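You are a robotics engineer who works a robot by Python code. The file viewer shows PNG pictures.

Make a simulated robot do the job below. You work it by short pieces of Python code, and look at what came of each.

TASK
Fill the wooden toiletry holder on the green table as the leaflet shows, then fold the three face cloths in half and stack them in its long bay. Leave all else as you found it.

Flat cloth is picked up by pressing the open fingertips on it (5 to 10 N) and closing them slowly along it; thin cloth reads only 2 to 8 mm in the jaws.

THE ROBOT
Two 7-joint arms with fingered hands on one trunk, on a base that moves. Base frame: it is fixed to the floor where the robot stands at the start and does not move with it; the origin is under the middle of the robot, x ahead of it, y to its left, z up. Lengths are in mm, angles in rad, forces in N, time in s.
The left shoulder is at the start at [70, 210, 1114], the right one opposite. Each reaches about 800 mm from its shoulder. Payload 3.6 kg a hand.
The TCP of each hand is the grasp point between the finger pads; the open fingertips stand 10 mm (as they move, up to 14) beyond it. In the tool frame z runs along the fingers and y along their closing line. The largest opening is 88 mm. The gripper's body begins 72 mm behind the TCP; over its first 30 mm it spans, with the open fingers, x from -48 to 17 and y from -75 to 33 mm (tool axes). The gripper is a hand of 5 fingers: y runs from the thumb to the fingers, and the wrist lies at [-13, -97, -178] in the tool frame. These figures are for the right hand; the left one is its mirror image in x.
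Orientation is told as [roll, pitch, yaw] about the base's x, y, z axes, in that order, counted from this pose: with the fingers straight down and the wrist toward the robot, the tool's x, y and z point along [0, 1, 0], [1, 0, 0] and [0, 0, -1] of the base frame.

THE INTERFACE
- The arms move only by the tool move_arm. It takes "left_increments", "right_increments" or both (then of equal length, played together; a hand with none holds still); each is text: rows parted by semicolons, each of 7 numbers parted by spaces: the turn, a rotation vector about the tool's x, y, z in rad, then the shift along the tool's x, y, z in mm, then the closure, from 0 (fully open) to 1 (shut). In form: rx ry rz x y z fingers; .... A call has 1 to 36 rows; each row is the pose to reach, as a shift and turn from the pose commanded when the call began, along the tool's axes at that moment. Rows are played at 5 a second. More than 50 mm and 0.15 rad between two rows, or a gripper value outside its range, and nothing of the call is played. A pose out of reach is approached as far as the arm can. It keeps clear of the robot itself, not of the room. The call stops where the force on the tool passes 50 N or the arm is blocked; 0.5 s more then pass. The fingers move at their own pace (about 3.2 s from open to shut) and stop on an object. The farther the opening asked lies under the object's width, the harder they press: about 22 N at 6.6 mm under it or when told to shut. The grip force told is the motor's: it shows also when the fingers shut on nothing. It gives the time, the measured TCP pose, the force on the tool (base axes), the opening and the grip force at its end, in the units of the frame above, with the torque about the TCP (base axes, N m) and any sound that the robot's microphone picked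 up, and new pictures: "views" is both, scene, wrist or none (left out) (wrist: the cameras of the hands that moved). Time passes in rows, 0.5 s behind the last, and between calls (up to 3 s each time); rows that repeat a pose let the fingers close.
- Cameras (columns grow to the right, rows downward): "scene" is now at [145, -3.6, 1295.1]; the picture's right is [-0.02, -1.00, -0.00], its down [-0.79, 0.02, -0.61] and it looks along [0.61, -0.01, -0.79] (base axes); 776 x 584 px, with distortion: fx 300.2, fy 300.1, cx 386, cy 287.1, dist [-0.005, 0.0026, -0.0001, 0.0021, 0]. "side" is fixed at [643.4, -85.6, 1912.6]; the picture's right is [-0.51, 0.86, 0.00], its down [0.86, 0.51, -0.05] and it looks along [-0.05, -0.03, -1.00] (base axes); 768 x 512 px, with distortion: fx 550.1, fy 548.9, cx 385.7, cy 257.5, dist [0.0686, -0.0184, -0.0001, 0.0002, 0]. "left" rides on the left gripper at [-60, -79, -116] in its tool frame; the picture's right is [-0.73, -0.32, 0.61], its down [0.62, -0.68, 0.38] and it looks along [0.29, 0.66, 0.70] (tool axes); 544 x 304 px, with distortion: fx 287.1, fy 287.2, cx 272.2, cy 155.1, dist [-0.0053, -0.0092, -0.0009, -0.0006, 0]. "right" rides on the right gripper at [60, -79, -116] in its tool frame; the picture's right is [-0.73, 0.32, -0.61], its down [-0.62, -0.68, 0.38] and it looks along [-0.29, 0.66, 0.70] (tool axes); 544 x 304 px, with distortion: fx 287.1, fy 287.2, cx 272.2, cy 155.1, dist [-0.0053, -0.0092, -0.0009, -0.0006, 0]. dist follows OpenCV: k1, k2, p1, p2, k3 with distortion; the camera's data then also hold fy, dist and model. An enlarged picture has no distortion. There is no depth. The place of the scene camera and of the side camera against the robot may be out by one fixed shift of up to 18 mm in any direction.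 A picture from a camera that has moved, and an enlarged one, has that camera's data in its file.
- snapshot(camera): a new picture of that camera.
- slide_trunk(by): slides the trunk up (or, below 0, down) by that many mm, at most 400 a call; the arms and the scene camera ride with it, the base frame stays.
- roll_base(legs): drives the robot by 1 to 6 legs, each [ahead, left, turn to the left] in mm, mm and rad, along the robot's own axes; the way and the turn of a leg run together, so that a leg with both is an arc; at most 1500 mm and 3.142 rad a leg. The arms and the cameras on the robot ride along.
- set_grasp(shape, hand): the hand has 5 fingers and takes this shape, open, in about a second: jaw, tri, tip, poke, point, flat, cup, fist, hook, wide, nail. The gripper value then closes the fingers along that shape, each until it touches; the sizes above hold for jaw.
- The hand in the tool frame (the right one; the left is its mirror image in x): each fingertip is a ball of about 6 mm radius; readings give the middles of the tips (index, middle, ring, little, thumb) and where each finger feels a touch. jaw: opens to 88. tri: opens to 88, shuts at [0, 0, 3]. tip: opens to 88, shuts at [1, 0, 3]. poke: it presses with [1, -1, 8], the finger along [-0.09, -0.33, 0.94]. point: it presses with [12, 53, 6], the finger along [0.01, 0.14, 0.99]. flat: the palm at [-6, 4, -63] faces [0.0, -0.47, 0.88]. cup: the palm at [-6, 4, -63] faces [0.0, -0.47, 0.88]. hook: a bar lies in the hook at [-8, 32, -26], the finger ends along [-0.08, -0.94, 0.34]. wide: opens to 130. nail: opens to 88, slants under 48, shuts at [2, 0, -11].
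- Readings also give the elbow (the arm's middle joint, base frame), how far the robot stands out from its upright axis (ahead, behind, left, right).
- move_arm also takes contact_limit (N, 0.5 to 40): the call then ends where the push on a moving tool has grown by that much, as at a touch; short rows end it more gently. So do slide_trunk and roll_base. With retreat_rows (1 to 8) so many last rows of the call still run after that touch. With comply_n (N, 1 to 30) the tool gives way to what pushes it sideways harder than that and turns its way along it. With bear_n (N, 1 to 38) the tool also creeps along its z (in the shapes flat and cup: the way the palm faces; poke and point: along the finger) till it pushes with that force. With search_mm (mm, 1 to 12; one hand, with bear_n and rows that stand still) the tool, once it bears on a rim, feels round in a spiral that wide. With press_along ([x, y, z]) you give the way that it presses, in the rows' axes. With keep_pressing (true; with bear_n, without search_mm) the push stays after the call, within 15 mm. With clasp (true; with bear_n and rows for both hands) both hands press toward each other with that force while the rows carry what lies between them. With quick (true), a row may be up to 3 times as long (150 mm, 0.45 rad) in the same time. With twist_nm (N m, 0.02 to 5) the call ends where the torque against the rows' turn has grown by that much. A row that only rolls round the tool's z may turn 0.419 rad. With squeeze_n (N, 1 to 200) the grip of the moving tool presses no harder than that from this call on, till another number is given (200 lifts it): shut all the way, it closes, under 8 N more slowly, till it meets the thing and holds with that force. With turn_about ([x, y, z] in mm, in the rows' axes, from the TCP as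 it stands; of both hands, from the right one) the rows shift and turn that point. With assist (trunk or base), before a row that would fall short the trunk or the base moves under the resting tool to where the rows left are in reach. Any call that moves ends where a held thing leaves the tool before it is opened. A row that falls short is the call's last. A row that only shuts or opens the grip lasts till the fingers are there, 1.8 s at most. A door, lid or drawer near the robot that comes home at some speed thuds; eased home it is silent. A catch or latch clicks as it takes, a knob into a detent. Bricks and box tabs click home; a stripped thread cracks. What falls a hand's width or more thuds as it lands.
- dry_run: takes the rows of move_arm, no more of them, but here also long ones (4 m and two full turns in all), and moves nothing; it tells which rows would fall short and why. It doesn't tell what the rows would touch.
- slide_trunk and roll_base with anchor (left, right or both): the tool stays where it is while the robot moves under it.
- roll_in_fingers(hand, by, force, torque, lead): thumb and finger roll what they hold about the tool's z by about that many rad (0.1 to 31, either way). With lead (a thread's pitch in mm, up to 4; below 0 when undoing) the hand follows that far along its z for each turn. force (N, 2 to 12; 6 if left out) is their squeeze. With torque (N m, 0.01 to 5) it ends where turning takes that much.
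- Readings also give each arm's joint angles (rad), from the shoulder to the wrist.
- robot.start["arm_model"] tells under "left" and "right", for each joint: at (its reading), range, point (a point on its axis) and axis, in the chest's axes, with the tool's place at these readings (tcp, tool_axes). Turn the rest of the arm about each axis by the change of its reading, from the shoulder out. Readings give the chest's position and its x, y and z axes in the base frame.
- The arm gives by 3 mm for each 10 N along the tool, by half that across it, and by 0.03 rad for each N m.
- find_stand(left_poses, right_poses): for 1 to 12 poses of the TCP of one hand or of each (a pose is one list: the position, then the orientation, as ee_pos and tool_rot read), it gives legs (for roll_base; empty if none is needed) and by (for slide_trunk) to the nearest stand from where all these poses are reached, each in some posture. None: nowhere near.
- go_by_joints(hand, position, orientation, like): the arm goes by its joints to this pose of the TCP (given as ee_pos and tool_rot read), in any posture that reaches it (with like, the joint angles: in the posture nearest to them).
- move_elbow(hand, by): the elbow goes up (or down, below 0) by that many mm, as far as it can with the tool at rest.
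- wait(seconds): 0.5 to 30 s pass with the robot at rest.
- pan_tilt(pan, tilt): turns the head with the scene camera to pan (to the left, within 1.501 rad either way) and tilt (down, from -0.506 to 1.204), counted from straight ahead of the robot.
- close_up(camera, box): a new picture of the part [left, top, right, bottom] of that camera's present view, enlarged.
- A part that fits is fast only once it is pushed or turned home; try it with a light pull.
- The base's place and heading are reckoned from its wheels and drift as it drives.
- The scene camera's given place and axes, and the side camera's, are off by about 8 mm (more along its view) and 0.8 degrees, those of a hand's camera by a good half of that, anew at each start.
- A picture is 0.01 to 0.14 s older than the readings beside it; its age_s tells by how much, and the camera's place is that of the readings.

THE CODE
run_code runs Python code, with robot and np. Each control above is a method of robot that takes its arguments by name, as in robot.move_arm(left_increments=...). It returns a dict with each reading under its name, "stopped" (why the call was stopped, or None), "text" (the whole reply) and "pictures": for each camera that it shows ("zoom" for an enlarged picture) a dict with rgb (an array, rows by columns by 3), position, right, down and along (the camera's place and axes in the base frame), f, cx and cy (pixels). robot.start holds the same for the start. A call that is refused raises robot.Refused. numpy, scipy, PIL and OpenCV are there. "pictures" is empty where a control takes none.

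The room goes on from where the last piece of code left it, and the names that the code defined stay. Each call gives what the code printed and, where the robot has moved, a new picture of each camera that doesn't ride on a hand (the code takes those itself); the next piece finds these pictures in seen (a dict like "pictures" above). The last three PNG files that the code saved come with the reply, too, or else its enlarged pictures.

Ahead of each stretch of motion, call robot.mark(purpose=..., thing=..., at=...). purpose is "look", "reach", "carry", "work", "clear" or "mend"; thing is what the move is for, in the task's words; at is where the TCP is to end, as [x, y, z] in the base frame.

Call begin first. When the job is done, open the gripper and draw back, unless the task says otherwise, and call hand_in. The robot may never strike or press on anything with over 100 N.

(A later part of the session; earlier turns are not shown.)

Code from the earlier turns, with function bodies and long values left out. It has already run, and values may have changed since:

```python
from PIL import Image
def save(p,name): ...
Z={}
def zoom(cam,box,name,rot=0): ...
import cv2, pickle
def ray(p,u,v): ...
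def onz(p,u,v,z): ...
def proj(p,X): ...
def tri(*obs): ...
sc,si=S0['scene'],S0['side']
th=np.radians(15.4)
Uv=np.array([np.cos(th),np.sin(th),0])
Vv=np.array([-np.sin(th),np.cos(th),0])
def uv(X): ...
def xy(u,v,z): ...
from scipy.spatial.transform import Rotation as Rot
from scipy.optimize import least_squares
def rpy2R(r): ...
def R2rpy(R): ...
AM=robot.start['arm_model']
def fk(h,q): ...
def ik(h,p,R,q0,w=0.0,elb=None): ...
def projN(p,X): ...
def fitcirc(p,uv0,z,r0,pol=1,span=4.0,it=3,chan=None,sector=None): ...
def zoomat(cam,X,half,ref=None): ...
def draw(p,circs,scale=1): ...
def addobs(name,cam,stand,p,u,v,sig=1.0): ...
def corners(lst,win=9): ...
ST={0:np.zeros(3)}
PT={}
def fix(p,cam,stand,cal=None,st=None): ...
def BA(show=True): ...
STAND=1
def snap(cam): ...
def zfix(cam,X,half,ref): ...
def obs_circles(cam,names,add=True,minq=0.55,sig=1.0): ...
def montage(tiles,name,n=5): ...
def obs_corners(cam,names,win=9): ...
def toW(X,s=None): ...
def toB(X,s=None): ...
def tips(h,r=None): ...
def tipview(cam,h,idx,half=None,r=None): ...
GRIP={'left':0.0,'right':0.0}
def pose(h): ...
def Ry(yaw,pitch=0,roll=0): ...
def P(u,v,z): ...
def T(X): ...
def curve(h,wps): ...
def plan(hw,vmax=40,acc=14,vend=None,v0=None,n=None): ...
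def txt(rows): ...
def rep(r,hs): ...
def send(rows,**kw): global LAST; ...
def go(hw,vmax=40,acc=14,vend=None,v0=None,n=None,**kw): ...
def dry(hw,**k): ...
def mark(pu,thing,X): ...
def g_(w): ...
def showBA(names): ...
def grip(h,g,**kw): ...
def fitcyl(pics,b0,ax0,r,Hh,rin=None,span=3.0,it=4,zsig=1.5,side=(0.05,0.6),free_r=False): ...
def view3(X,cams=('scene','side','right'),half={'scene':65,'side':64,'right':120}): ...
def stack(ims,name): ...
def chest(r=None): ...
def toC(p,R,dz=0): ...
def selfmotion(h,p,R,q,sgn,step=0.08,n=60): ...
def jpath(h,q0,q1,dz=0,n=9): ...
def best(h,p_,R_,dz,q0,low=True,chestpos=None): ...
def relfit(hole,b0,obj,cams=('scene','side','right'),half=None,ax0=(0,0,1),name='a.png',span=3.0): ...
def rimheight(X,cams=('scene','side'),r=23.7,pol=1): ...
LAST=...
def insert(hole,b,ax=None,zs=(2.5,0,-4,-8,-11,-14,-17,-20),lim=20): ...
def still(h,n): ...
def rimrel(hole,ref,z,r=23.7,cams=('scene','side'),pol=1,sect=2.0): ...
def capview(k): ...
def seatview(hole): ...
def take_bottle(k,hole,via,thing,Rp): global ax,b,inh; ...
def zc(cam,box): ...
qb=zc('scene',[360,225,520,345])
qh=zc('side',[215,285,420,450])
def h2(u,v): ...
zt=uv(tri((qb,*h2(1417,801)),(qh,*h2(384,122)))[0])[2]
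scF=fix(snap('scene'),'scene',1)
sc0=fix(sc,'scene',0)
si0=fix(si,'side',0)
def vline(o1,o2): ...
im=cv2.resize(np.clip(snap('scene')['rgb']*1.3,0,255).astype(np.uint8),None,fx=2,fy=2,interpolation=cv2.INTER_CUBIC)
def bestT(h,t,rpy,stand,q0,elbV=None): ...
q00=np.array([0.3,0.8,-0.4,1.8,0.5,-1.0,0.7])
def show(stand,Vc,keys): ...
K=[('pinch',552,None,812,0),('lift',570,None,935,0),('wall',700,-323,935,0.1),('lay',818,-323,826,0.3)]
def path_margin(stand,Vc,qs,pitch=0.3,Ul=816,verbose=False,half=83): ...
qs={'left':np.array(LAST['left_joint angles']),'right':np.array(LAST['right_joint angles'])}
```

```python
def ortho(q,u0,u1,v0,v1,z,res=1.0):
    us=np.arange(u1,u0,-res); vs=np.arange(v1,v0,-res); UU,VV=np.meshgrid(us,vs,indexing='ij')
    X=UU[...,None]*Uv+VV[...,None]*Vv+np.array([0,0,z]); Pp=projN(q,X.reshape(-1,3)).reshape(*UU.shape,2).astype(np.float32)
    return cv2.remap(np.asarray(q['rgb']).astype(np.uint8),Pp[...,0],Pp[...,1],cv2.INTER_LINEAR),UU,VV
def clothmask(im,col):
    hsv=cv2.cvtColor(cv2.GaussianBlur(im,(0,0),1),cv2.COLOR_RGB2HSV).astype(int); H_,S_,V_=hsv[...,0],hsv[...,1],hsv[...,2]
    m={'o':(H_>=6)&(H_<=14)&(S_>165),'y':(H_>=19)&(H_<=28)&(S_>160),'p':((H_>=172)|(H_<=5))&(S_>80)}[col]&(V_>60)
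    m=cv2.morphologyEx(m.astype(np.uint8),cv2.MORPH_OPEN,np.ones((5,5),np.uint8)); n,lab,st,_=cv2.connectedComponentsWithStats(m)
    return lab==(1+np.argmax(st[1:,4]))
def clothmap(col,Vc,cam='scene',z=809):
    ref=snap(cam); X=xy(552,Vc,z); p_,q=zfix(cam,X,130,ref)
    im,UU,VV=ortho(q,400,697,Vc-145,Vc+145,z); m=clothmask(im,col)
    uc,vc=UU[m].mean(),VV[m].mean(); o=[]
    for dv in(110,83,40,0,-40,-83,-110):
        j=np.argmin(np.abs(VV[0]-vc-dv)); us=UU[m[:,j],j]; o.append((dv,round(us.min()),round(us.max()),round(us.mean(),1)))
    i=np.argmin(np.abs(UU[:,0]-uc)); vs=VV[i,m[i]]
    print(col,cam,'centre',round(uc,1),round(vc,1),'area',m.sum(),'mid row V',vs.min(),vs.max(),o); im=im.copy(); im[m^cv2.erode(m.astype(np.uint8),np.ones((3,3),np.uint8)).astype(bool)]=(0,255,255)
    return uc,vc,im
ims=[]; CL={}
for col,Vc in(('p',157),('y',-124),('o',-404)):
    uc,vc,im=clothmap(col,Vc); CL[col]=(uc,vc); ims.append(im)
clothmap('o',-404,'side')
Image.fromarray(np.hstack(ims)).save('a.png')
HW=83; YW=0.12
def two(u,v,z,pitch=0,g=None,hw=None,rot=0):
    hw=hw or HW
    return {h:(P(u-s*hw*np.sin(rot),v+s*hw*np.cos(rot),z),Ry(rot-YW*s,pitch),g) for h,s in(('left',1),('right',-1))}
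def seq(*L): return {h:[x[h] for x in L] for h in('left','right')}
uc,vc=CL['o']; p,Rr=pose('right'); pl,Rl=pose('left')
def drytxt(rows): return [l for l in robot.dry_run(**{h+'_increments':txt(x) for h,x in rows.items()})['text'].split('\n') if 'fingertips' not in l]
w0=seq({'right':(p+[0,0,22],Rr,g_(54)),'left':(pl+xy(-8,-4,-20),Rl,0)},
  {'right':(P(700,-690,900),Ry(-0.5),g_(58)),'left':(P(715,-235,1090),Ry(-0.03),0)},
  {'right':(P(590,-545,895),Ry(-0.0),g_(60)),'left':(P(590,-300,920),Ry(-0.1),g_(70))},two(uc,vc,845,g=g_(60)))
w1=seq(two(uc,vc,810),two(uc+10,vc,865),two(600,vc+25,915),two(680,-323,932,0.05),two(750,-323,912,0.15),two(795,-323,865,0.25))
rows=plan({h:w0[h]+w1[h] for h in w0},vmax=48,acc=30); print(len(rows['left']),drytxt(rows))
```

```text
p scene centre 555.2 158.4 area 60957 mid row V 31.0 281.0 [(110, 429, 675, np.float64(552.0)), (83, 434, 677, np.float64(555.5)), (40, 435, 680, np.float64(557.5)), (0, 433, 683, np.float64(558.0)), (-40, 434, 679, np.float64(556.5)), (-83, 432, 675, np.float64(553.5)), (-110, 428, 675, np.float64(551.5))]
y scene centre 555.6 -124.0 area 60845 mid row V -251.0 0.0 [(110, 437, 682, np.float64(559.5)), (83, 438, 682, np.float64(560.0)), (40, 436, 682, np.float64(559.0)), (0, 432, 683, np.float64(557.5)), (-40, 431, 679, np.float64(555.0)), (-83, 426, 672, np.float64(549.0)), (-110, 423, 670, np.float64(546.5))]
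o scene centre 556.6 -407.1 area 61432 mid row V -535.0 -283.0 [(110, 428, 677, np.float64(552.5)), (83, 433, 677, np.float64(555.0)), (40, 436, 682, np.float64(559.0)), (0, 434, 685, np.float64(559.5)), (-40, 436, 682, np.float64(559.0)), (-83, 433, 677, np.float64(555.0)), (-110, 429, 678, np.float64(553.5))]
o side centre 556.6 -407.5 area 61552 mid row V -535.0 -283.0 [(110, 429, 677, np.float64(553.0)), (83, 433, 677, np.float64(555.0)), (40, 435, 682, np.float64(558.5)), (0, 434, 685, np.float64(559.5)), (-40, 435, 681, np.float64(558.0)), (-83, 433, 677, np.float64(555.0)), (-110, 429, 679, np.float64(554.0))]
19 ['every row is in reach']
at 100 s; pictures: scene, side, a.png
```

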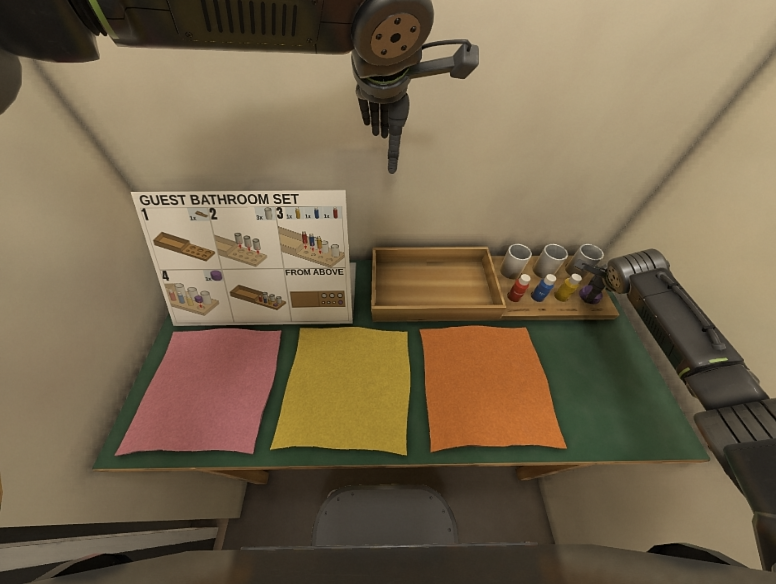

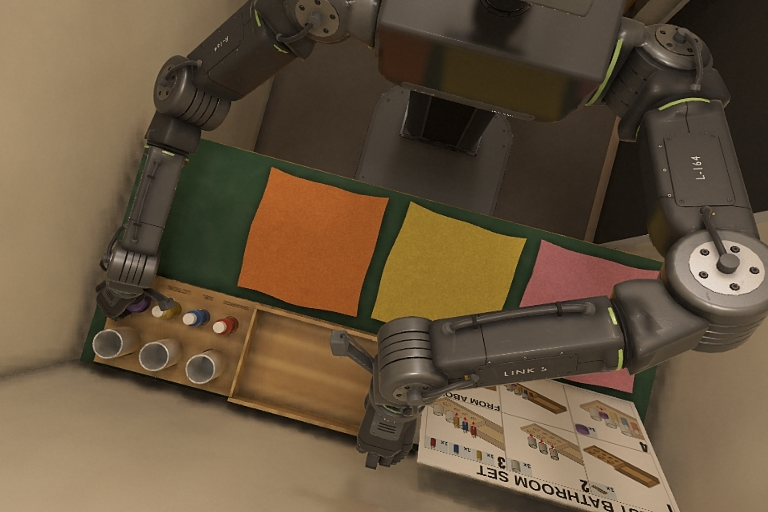

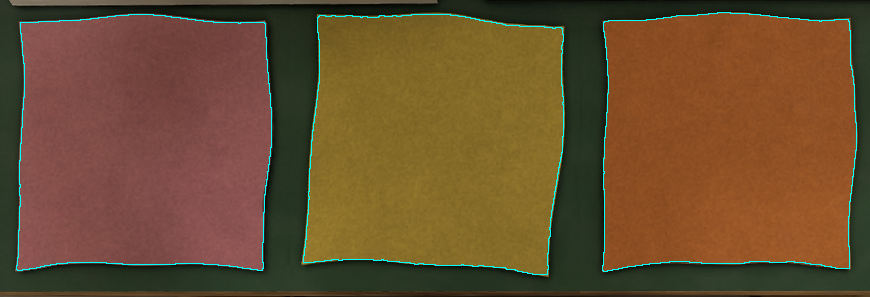

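```python
p,Rr=pose('right'); mark('clear','soap jar',p+[0,0,30])
r=grip('right',g_(54))
uc,vc=554.5,-406; p,Rr=pose('right'); pl,Rl=pose('left')
w0=seq({'right':(p+[0,0,22],Rr,g_(54)),'left':(pl+xy(-8,-4,-20),Rl,0)},
  {'right':(P(700,-690,895),Ry(-0.5),g_(60)),'left':(P(715,-235,1090),Ry(-0.03),0)},
  {'right':(P(590,-545,890),Ry(-0.0),g_(70)),'left':(P(590,-300,920),Ry(-0.1),g_(75))},two(uc,vc,850,g=g_(75)))
mark('reach','orange face cloth',P(uc,vc-HW,815))
r=go(w0,vmax=38,acc=12)
LAST=robot.set_grasp(shape='jaw',hand='right'); GRIP['right']=0.0; rep(LAST,['left','right']); print(LAST['left_fingertips'],LAST['right_fingertips'])
ims=[]
for cam in('scene','side'):
    p_,q=zfix(cam,PT['soap']+[0,0,10],65,snap(cam)); ims.append(draw(q,[(PT['soap']+xy(-0.7,0,14.7),20)]))
stack(ims,'a.png')
Image.fromarray(np.vstack([draw(snap('left'),[],2),draw(snap('right'),[],2)])).save('b.png')
```

```text
t 101.5 stopped: None []
  right UVZ [ 759.63 -702.15  834.5 ] rpy [0.002, 0.002, -0.707] F [-0.22 -0.04  0.2 ] w 53.2 gf 0.0 elbow [ 387. -616. 1055.] q [ 0.47  0.78 -0.38  1.17  0.39 -1.01  0.82]
t 105.9 stopped: None []
  left UVZ [ 553.57 -321.9   850.3 ] rpy [-0.0, 0.004, -0.117] F [-0.21  0.37  0.3 ] w 74.2 gf 0.0 elbow [ 552.  -55. 1165.] q [ 1.36 -0.14 -2.12  1.77  0.62 -1.41  2.12]
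  right UVZ [ 554.13 -489.4   849.4 ] rpy [0.0, 0.0, 0.124] F [-0.25 -0.14  0.  ] w 73.8 gf 0.2 elbow [ 235. -683. 1110.] q [-0.4   1.14 -0.25  2.25  0.35 -0.86  0.83]
t 106.8 stopped: None []
  left UVZ [ 553.8  -322.17  850.6 ] rpy [-0.0, 0.004, -0.117] F [-0.5   0.45  0.3 ] w 74.2 gf 0.0 elbow [ 552.  -55. 1165.] q [ 1.36 -0.14 -2.12  1.77  0.62 -1.41  2.12]
  right UVZ [ 554.2  -489.52  849.3 ] rpy [0.0, 0.0, 0.124] F [-0.25 -0.14  0.  ] w 82.6 gf 0.0 elbow [ 235. -683. 1110.] q [-0.4   1.14 -0.25  2.25  0.35 -0.86  0.83]
[[-4.5, 42.6, 3.3], [9.5, 43.1, 2.8], [23.0, 44.4, 0.1], [36.5, 44.0, -13.3], [-0.8, -43.8, 2.8]] [[5.4, 48.3, 2.3], [-8.4, 49.9, 3.4], [-24.3, 44.4, 0.9], [-36.7, 37.9, -11.6], [-0.5, -49.7, 1.8]]
at 107 s; pictures: scene, side, a.png, b.png
```

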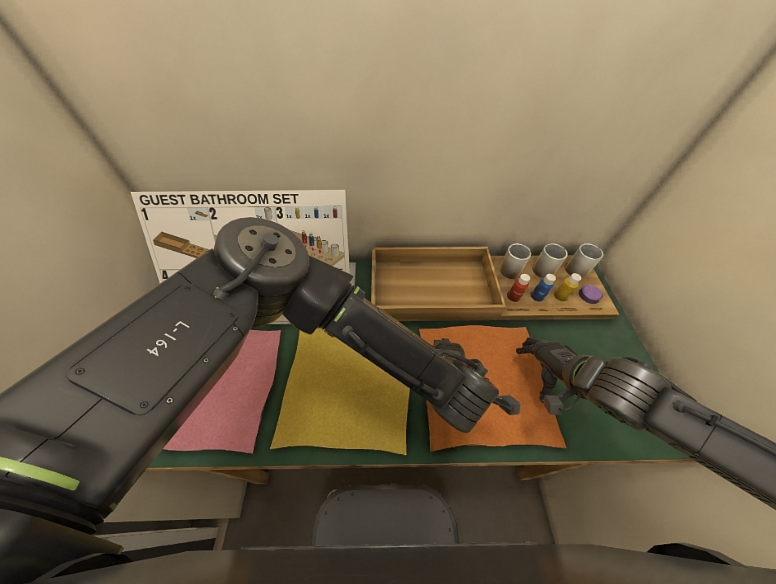

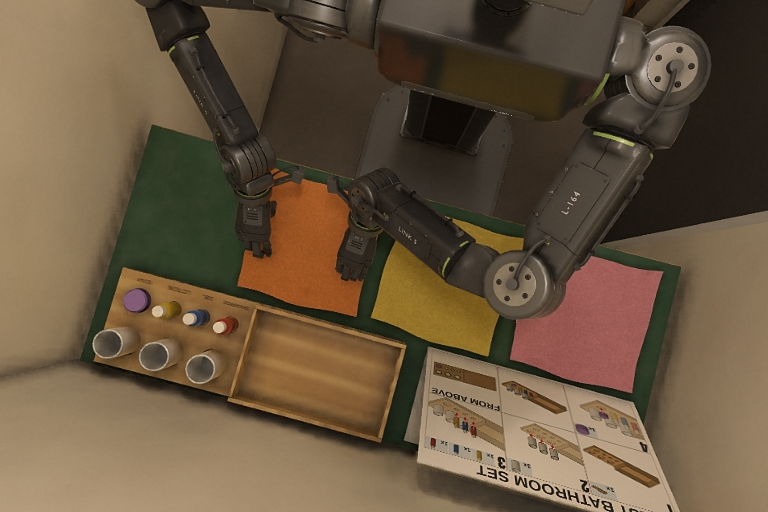

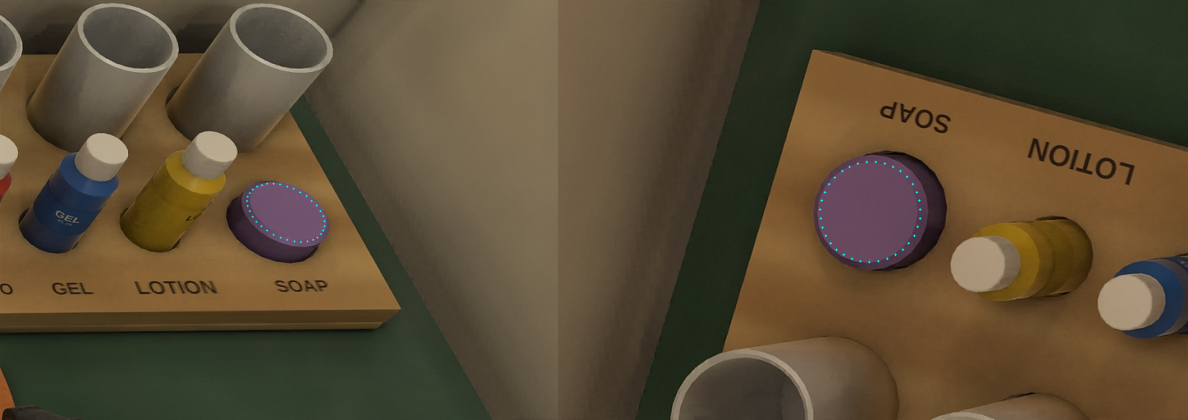

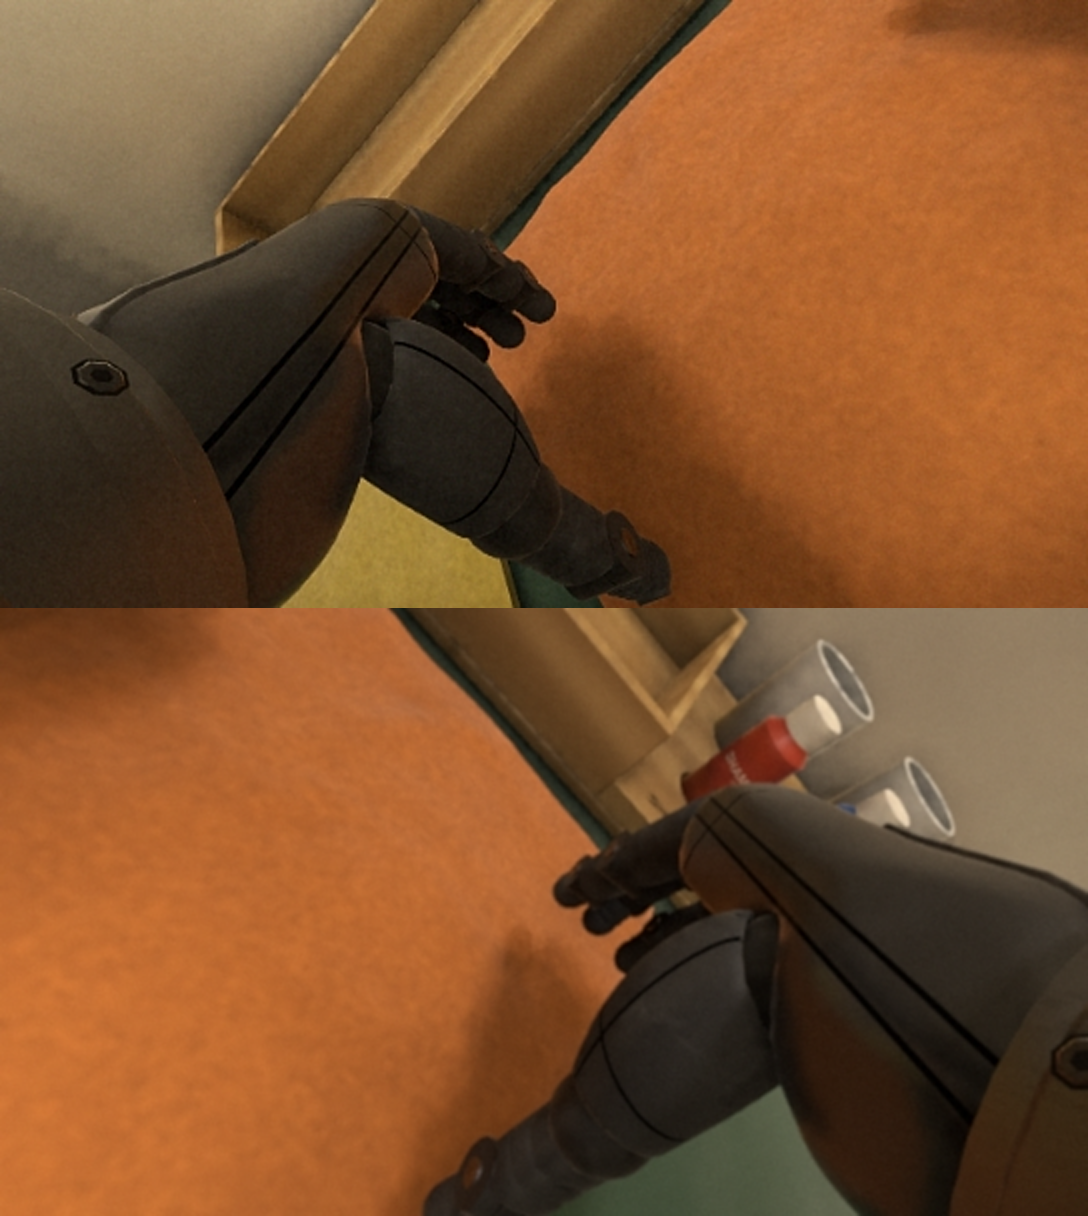

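```python
wd=seq(two(uc,vc,820,g=g_(62)))
rows=plan({h:wd[h]+w1[h] for h in wd},vmax=48,acc=30); print(drytxt(rows))
r=go(wd,vmax=12,acc=8,n=5,squeeze_n=22)
def both_still(n): return {h:np.array([[0,0,0,0,0,0,GRIP[h]]]*n) for h in('left','right')}
r=send(both_still(6),bear_n=7)
print(r['left_fingertips'],r['right_fingertips'])
Image.fromarray(np.vstack([draw(snap('left'),[],2),draw(snap('right'),[],2)])).save('b.png')
```

```text
['every row is in reach']
t 108.5 stopped: None []
  left UVZ [ 554.03 -322.85  820.3 ] rpy [0.0, -0.003, -0.119] F [-0.19  0.05  0.1 ] w 60.2 gf 0.0 elbow [ 540.  -48. 1126.] q [ 1.22 -0.12 -2.1   1.69  0.51 -1.42  2.06]
  right UVZ [ 553.88 -488.81  820.  ] rpy [0.0, 0.0, 0.124] F [ 0.07 -0.12  0.5 ] w 66.1 gf 6.0 elbow [ 230. -672. 1089.] q [-0.38  1.07 -0.31  2.17  0.3  -0.82  0.79]
t 110.3 stopped: None []
  left UVZ [ 554.7  -323.45  811.7 ] rpy [0.0, -0.007, -0.117] F [ 1.05 -0.7   5.9 ] w 60.2 gf 0.1 elbow [ 538.  -49. 1121.] q [ 1.2  -0.12 -2.11  1.66  0.49 -1.4   2.05]
  right UVZ [ 554.71 -488.42  811.5 ] rpy [-0.002, -0.004, 0.126] F [-0.68  0.91  7.5 ] w 59.8 gf 0.0 elbow [ 229. -668. 1083.] q [-0.36  1.05 -0.33  2.14  0.28 -0.8   0.78]
[[-5.1, 37.0, 2.9], [9.4, 36.9, 3.5], [22.4, 37.5, 0.0], [35.5, 39.3, -12.9], [-0.1, -37.1, 1.9]] [[5.0, 36.7, 2.6], [-8.6, 36.7, 3.7], [-24.0, 37.0, -0.2], [-35.5, 35.8, -11.5], [0.4, -38.5, 1.9]]
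at 110 s; pictures: scene, side, b.png
```

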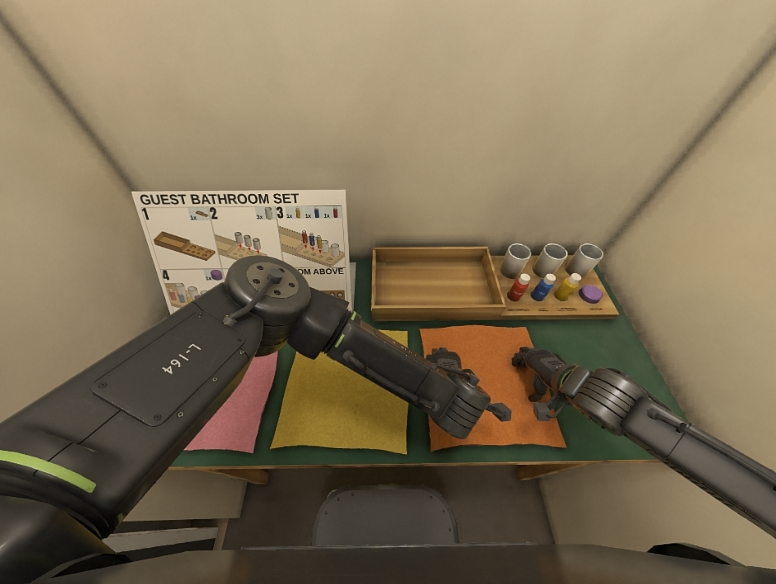

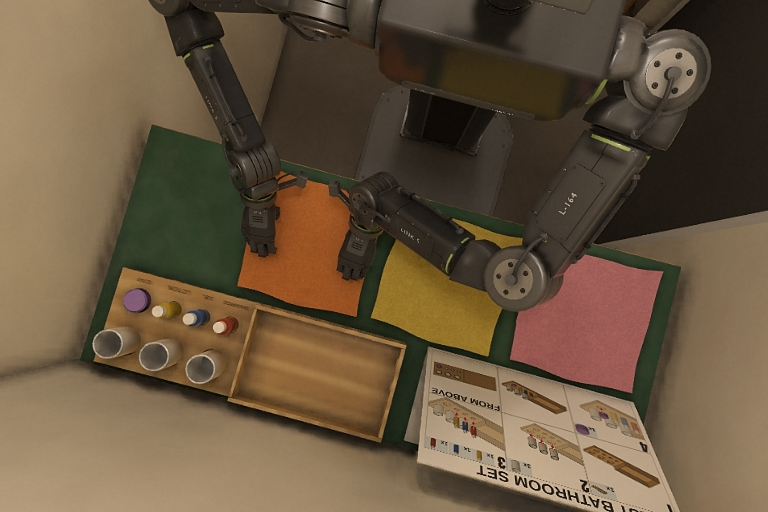

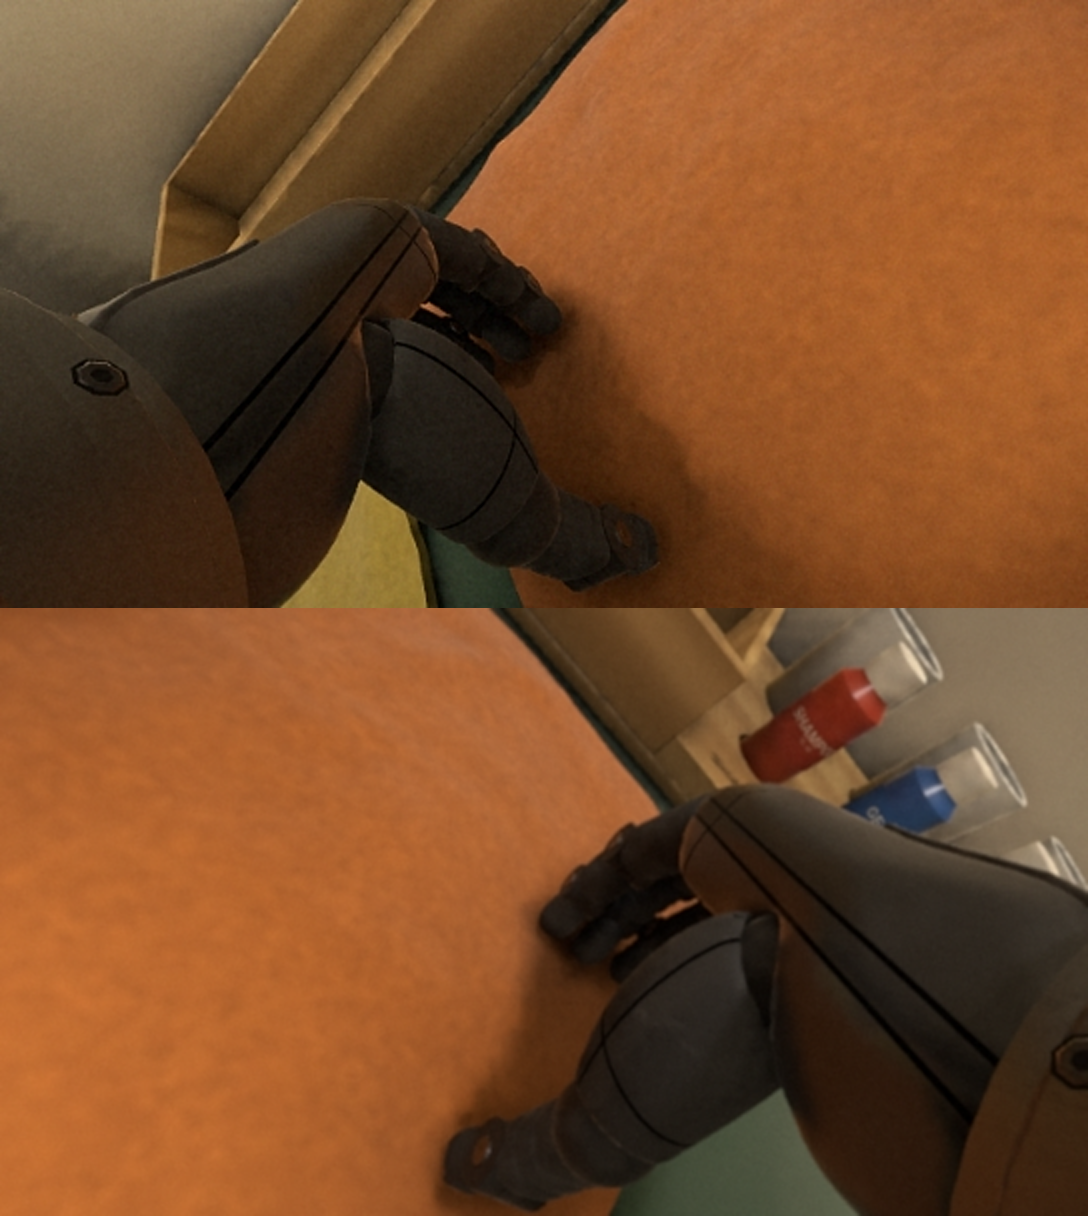

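```python
def closing(n=16):
    return {h:np.array([[0,0,0,0,0,0,g] for g in list(np.linspace(GRIP[h],1,n+1)[1:])+[1]]) for h in('left','right')}
mark('work','orange face cloth',pose('right')[0])
r=send(closing(),bear_n=7)
print(r['left_fingertips'],r['right_fingertips'])
def hands(name='b.png'): Image.fromarray(np.vstack([draw(snap('left'),[],2),draw(snap('right'),[],2)])).save(name)
hands()
def look(X,half=(110,110),name='a.png'):
    ims=[np.clip(zfix(c,X,h_,snap(c))[1]['rgb']*1.3,0,255).astype(np.uint8) for c,h_ in zip(('scene','side'),half)]
    Image.fromarray(np.vstack([ims[0][:,:768],ims[1]])).save(name)
look(xy(uc,vc,815),(110,130))
```

```text
t 122.0 stopped: None []
  left UVZ [ 555.26 -324.43  811.1 ] rpy [-0.002, -0.009, -0.119] F [ 1.   -1.63  9.6 ] w 9.1 gf 22.2 elbow [ 537.  -49. 1119.] q [ 1.2  -0.12 -2.11  1.66  0.48 -1.4   2.05]
  right UVZ [ 555.3 -489.3  811.6] rpy [-0.002, -0.005, 0.124] F [ 1.1  -0.51  7.7 ] w 7.7 gf 21.7 elbow [ 229. -668. 1083.] q [-0.36  1.04 -0.32  2.14  0.28 -0.8   0.78]
[[-4.1, 12.2, 3.5], [9.1, 11.4, 2.8], [22.7, 8.2, 1.4], [35.6, 8.2, -9.9], [-0.5, -3.4, 0.5]] [[6.2, 11.2, 2.9], [-8.6, 11.0, 3.0], [-23.2, 7.3, 1.2], [-36.2, 6.9, -10.5], [2.2, -5.6, 1.0]]
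at 122 s; pictures: scene, side, b.png, a.png
```

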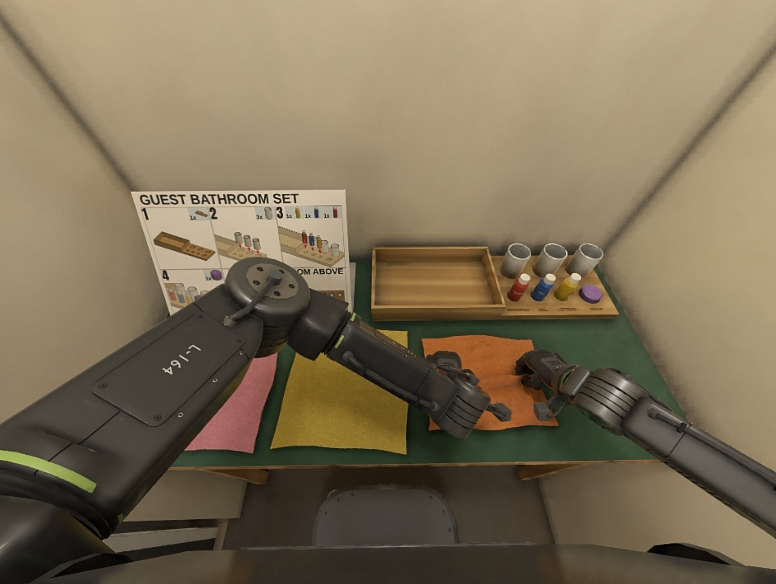

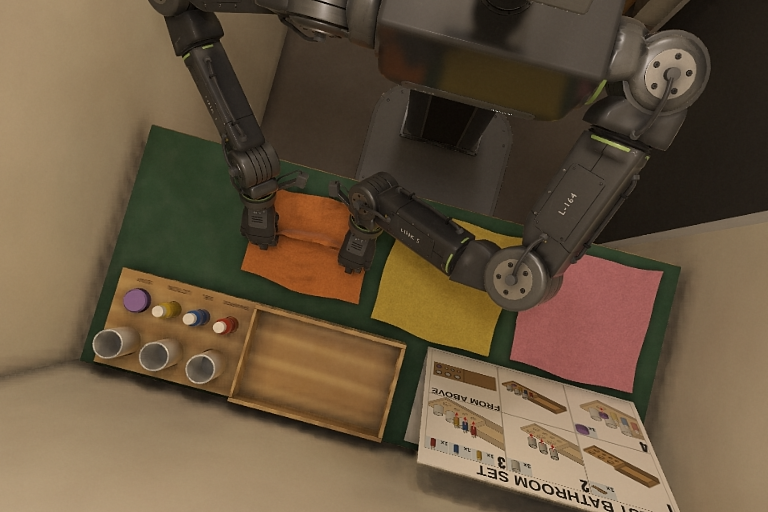

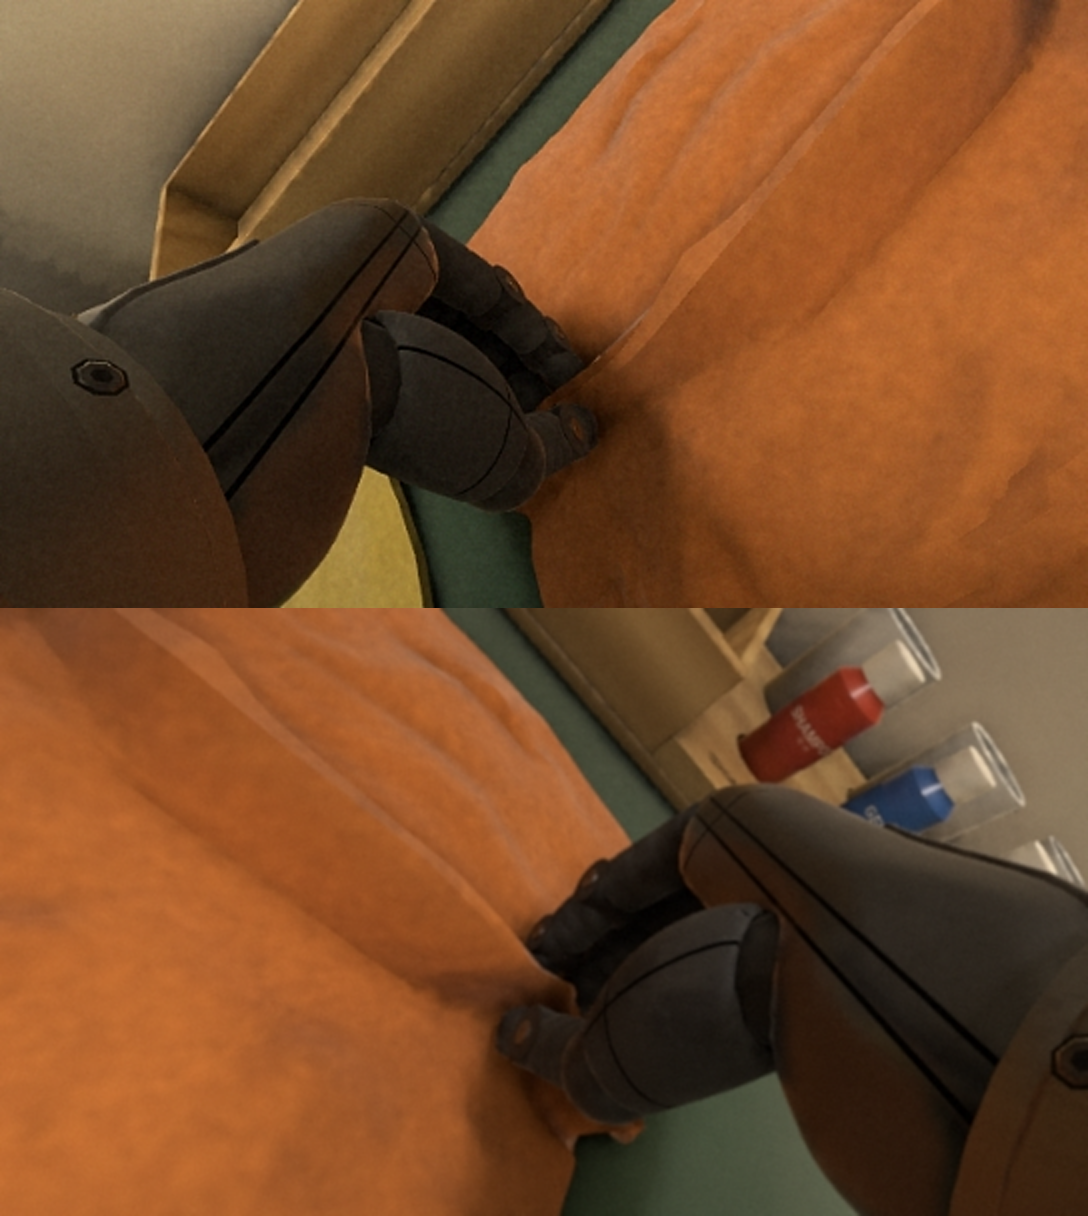

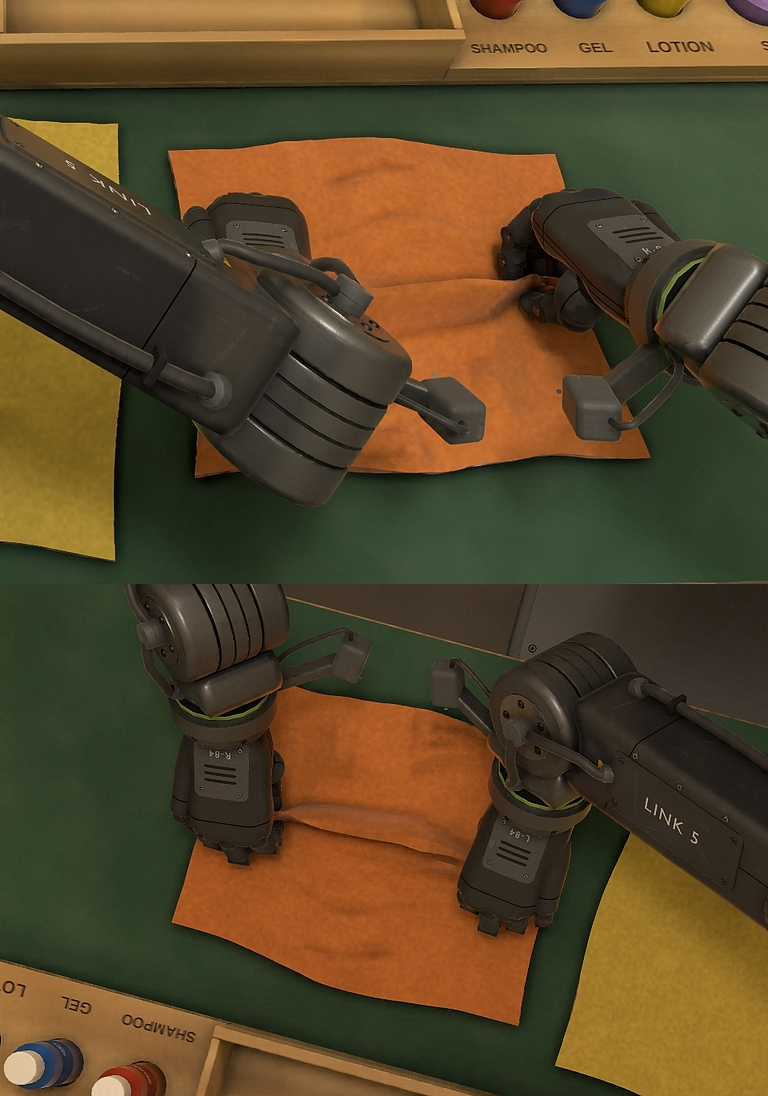

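```python
def orthoview(cam,u0,u1,v0,v1,z,half=130,res=0.5):
    X=xy((u0+u1)/2,(v0+v1)/2,z); q=zfix(cam,X,half,snap(cam))[1]; im,UU,VV=ortho(q,u0,u1,v0,v1,z,res); im=np.clip(im*1.4,0,255).astype(np.uint8).copy()
    for u in range(int(np.ceil(u0/50)*50),int(u1),50):
        i=int((u1-u)/res); cv2.line(im,(0,i),(12,i),(0,255,255),1); cv2.putText(im,str(u),(14,i+4),0,0.4,(0,255,255),1)
        for v in range(int(np.ceil(v0/50)*50),int(v1),50): cv2.circle(im,(int((v1-v)/res),i),1,(0,255,255),-1)
    for v in range(int(np.ceil(v0/50)*50),int(v1),50): cv2.putText(im,str(v),(int((v1-v)/res)-14,12),0,0.4,(0,255,255),1)
    return im
Image.fromarray(np.hstack([orthoview(c,420,700,-555,-255,809) for c in('scene','side')])).save('a.png')
```

```text
at 122 s; pictures: a.png
```

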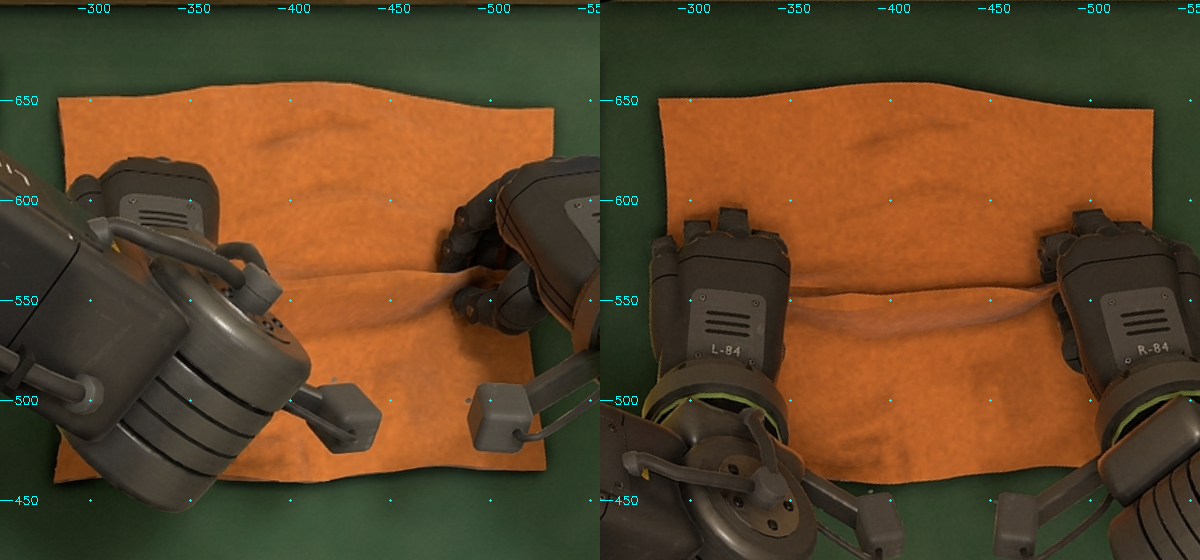

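```python
mark('work','orange face cloth',P(590,-470,935))
r=go(seq(two(557,vc,845),two(566,vc+3,890),two(592,vc+22,936)),vmax=18,acc=7)
hands(); look(xy(592,vc+22,880),(110,130))
wl=seq(two(660,-330,936,0.05),two(750,-323,912,0.15),two(795,-323,865,0.25),two(816,-323,826,0.3))
print(drytxt(plan(wl)))
```

```text
t 124.6 stopped: None []
  left UVZ [ 592.26 -300.25  932.8 ] rpy [0.0, 0.002, -0.119] F [-0.35 -1.25 -0.5 ] w 4.5 gf 21.6 elbow [ 568.  -20. 1237.] q [ 1.59 -0.02 -2.02  1.91  0.8  -1.38  2.04]
  right UVZ [ 591.39 -466.94  932.8 ] rpy [0.002, -0.002, 0.117] F [-1.12  1.97 -0.4 ] w 4.5 gf 22.3 elbow [ 277. -685. 1111.] q [-0.1   1.15 -0.27  2.37  0.58 -1.14  0.79]
['left hand would fall short: row 11 (row 11: the arm is stretched; short by 7.0 mm and 0.0 rad; the last pose is in reach with the trunk moved by -50.0 mm; with assist the robot looks for a place from which the rows are in reach)']
at 126 s; pictures: scene, side, b.png, a.png
```

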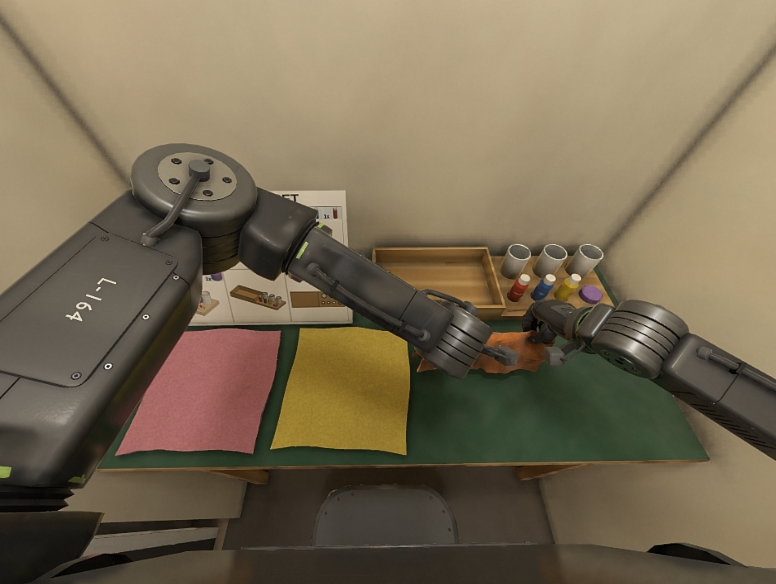

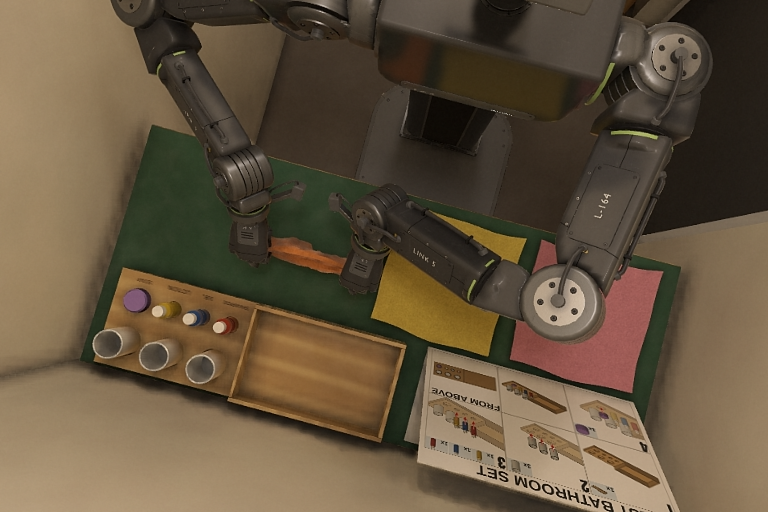

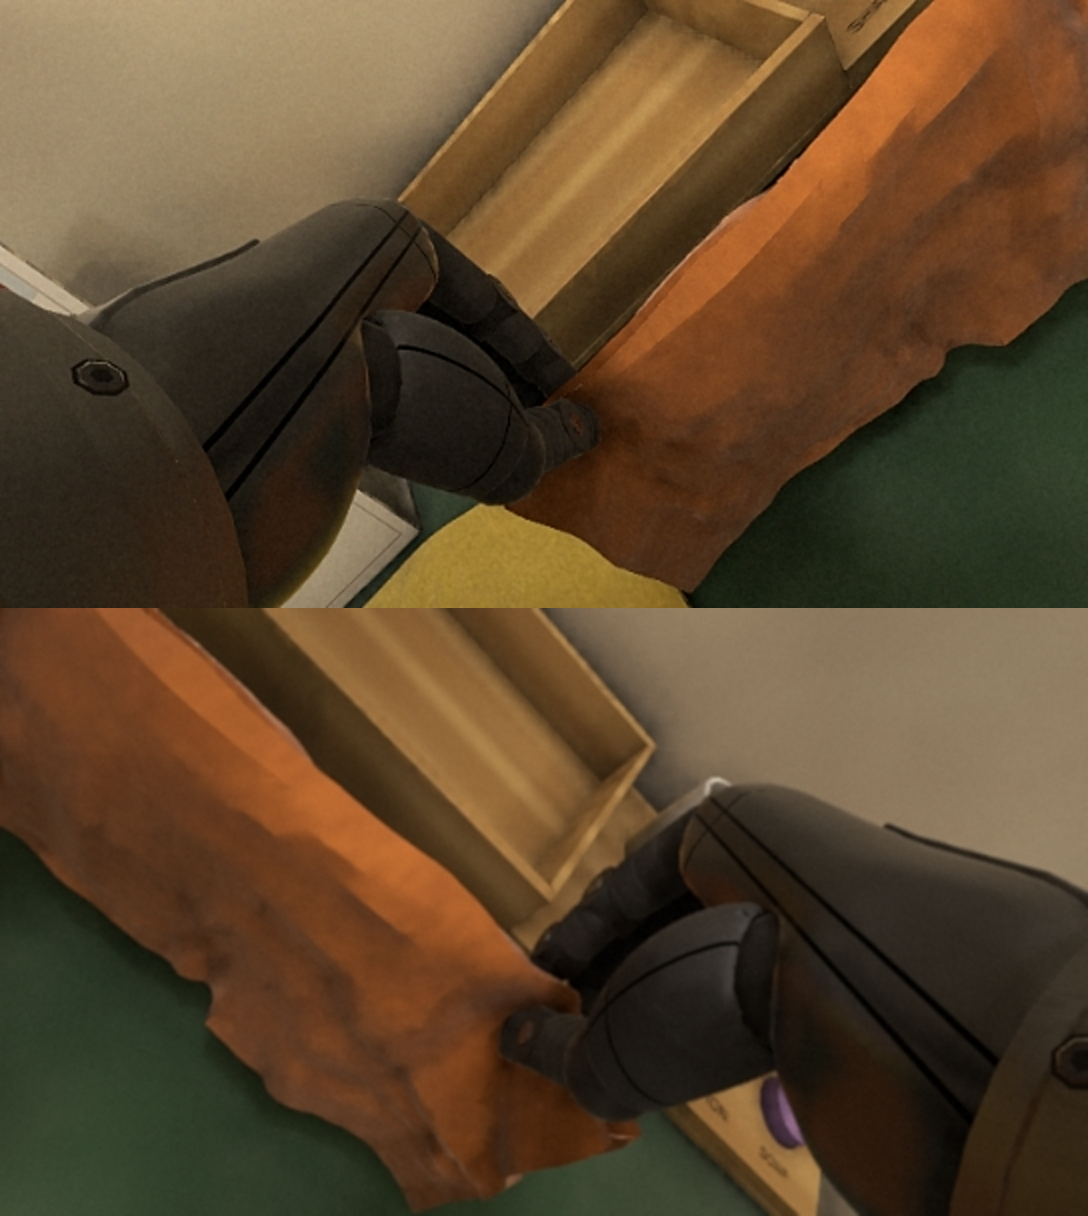

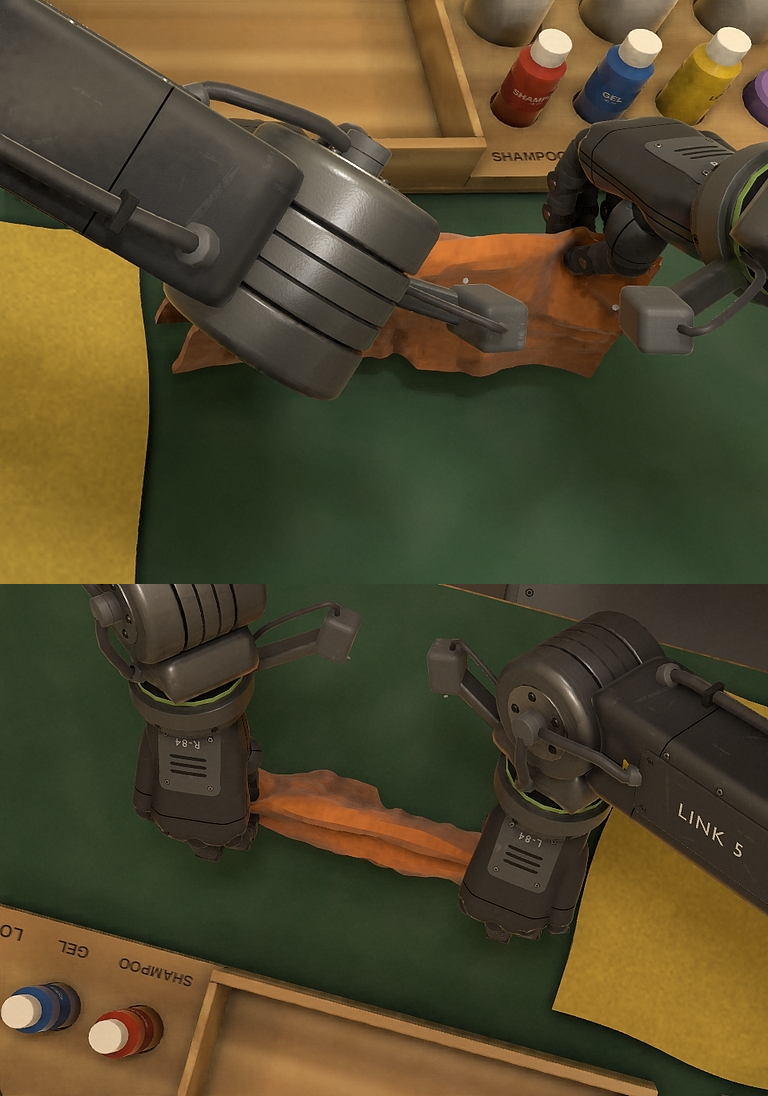

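```python
qs_=zfix('scene',xy(592,vc+22,880),110,snap('scene'))[1]; ql_=fix(snap('left'),'left',1); qr_=fix(snap('right'),'right',1)
print('near left',*map(lambda x:x,(uv(tri((qs_,173,372),(ql_,*h2(695,592)))[0]),tri((qs_,173,372),(ql_,*h2(695,592)))[1])))
print('near right',uv(tri((qs_,590,376),(qr_,*h2(415,603)))[0]),tri((qs_,590,376),(qr_,*h2(415,603)))[1])
print('far left at V=-262:',[uv(o+d*((-262-uv(o)[1])/uv(d)[1])) for o,d in [ray(qs_,156,322)]], [uv(onz(qs_,156,322,z)) for z in(820,835)])
def stand():
    x,y,h_=LAST['robot x, y, heading']; t=T([x,y,0]); return np.array([t[0],t[1],LAST['chest position'][2],h_+ST[STAND][2]-th])
def roll(U0,V0,hd=0.0,**kw):
    global LAST
    s=stand(); d=Rot.from_euler('z',-s[3]).apply([U0-s[0],V0-s[1],0]); t=hd-s[3]
    if abs(t)<0.01: t=0.0
    a=Rot.from_euler('z',-t/2).apply(d)*((t/2)/np.sin(t/2) if t else 1)
    LAST=robot.roll_base(legs=[[float(a[0]),float(a[1]),float(t)]],**kw); rep(LAST,['left','right']); print('  stand',stand(),LAST['stands out'])
print(stand())
mark('carry','orange face cloth',P(812,-323-HW,826))
roll(236,-200)
print(drytxt(plan(seq(two(680,-325,936,0.05),two(750,-323,912,0.15),two(795,-323,865,0.25),two(816,-323,826,0.3)))))
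```

```text
near left [ 572.04 -267.69  815.83] [1.5, 1.5]
near right [ 560.09 -500.22  839.89] [1.5, 1.5]
far left at V=-262: [array([ 615.67, -262.  ,  791.96])] [array([ 603.29, -259.03,  820.  ]), array([ 596.67, -257.43,  835.  ])]
[ 195.55 -198.11 1245.      0.  ]
t 128.3 stopped: None []
  left UVZ [ 634.59 -302.41  931.2 ] rpy [0.0, 0.005, -0.119] F [-0.56 -1.3   0.  ] w 4.5 gf 22.2 elbow [ 608.  -23. 1237.] q [ 1.59 -0.02 -2.02  1.9   0.8  -1.38  2.04]
  right UVZ [ 634.34 -468.75  931.5 ] rpy [0.003, 0.007, 0.117] F [-0.58  1.3  -0.5 ] w 4.5 gf 22.4 elbow [ 318. -686. 1110.] q [-0.09  1.15 -0.28  2.36  0.58 -1.15  0.78]
  stand [ 231.31 -195.88 1244.9    -0.  ] [450.0, 270.0, 270.0, 570.0]
['every row is in reach']
at 128 s; pictures: scene, side, 491_zoom.png
```

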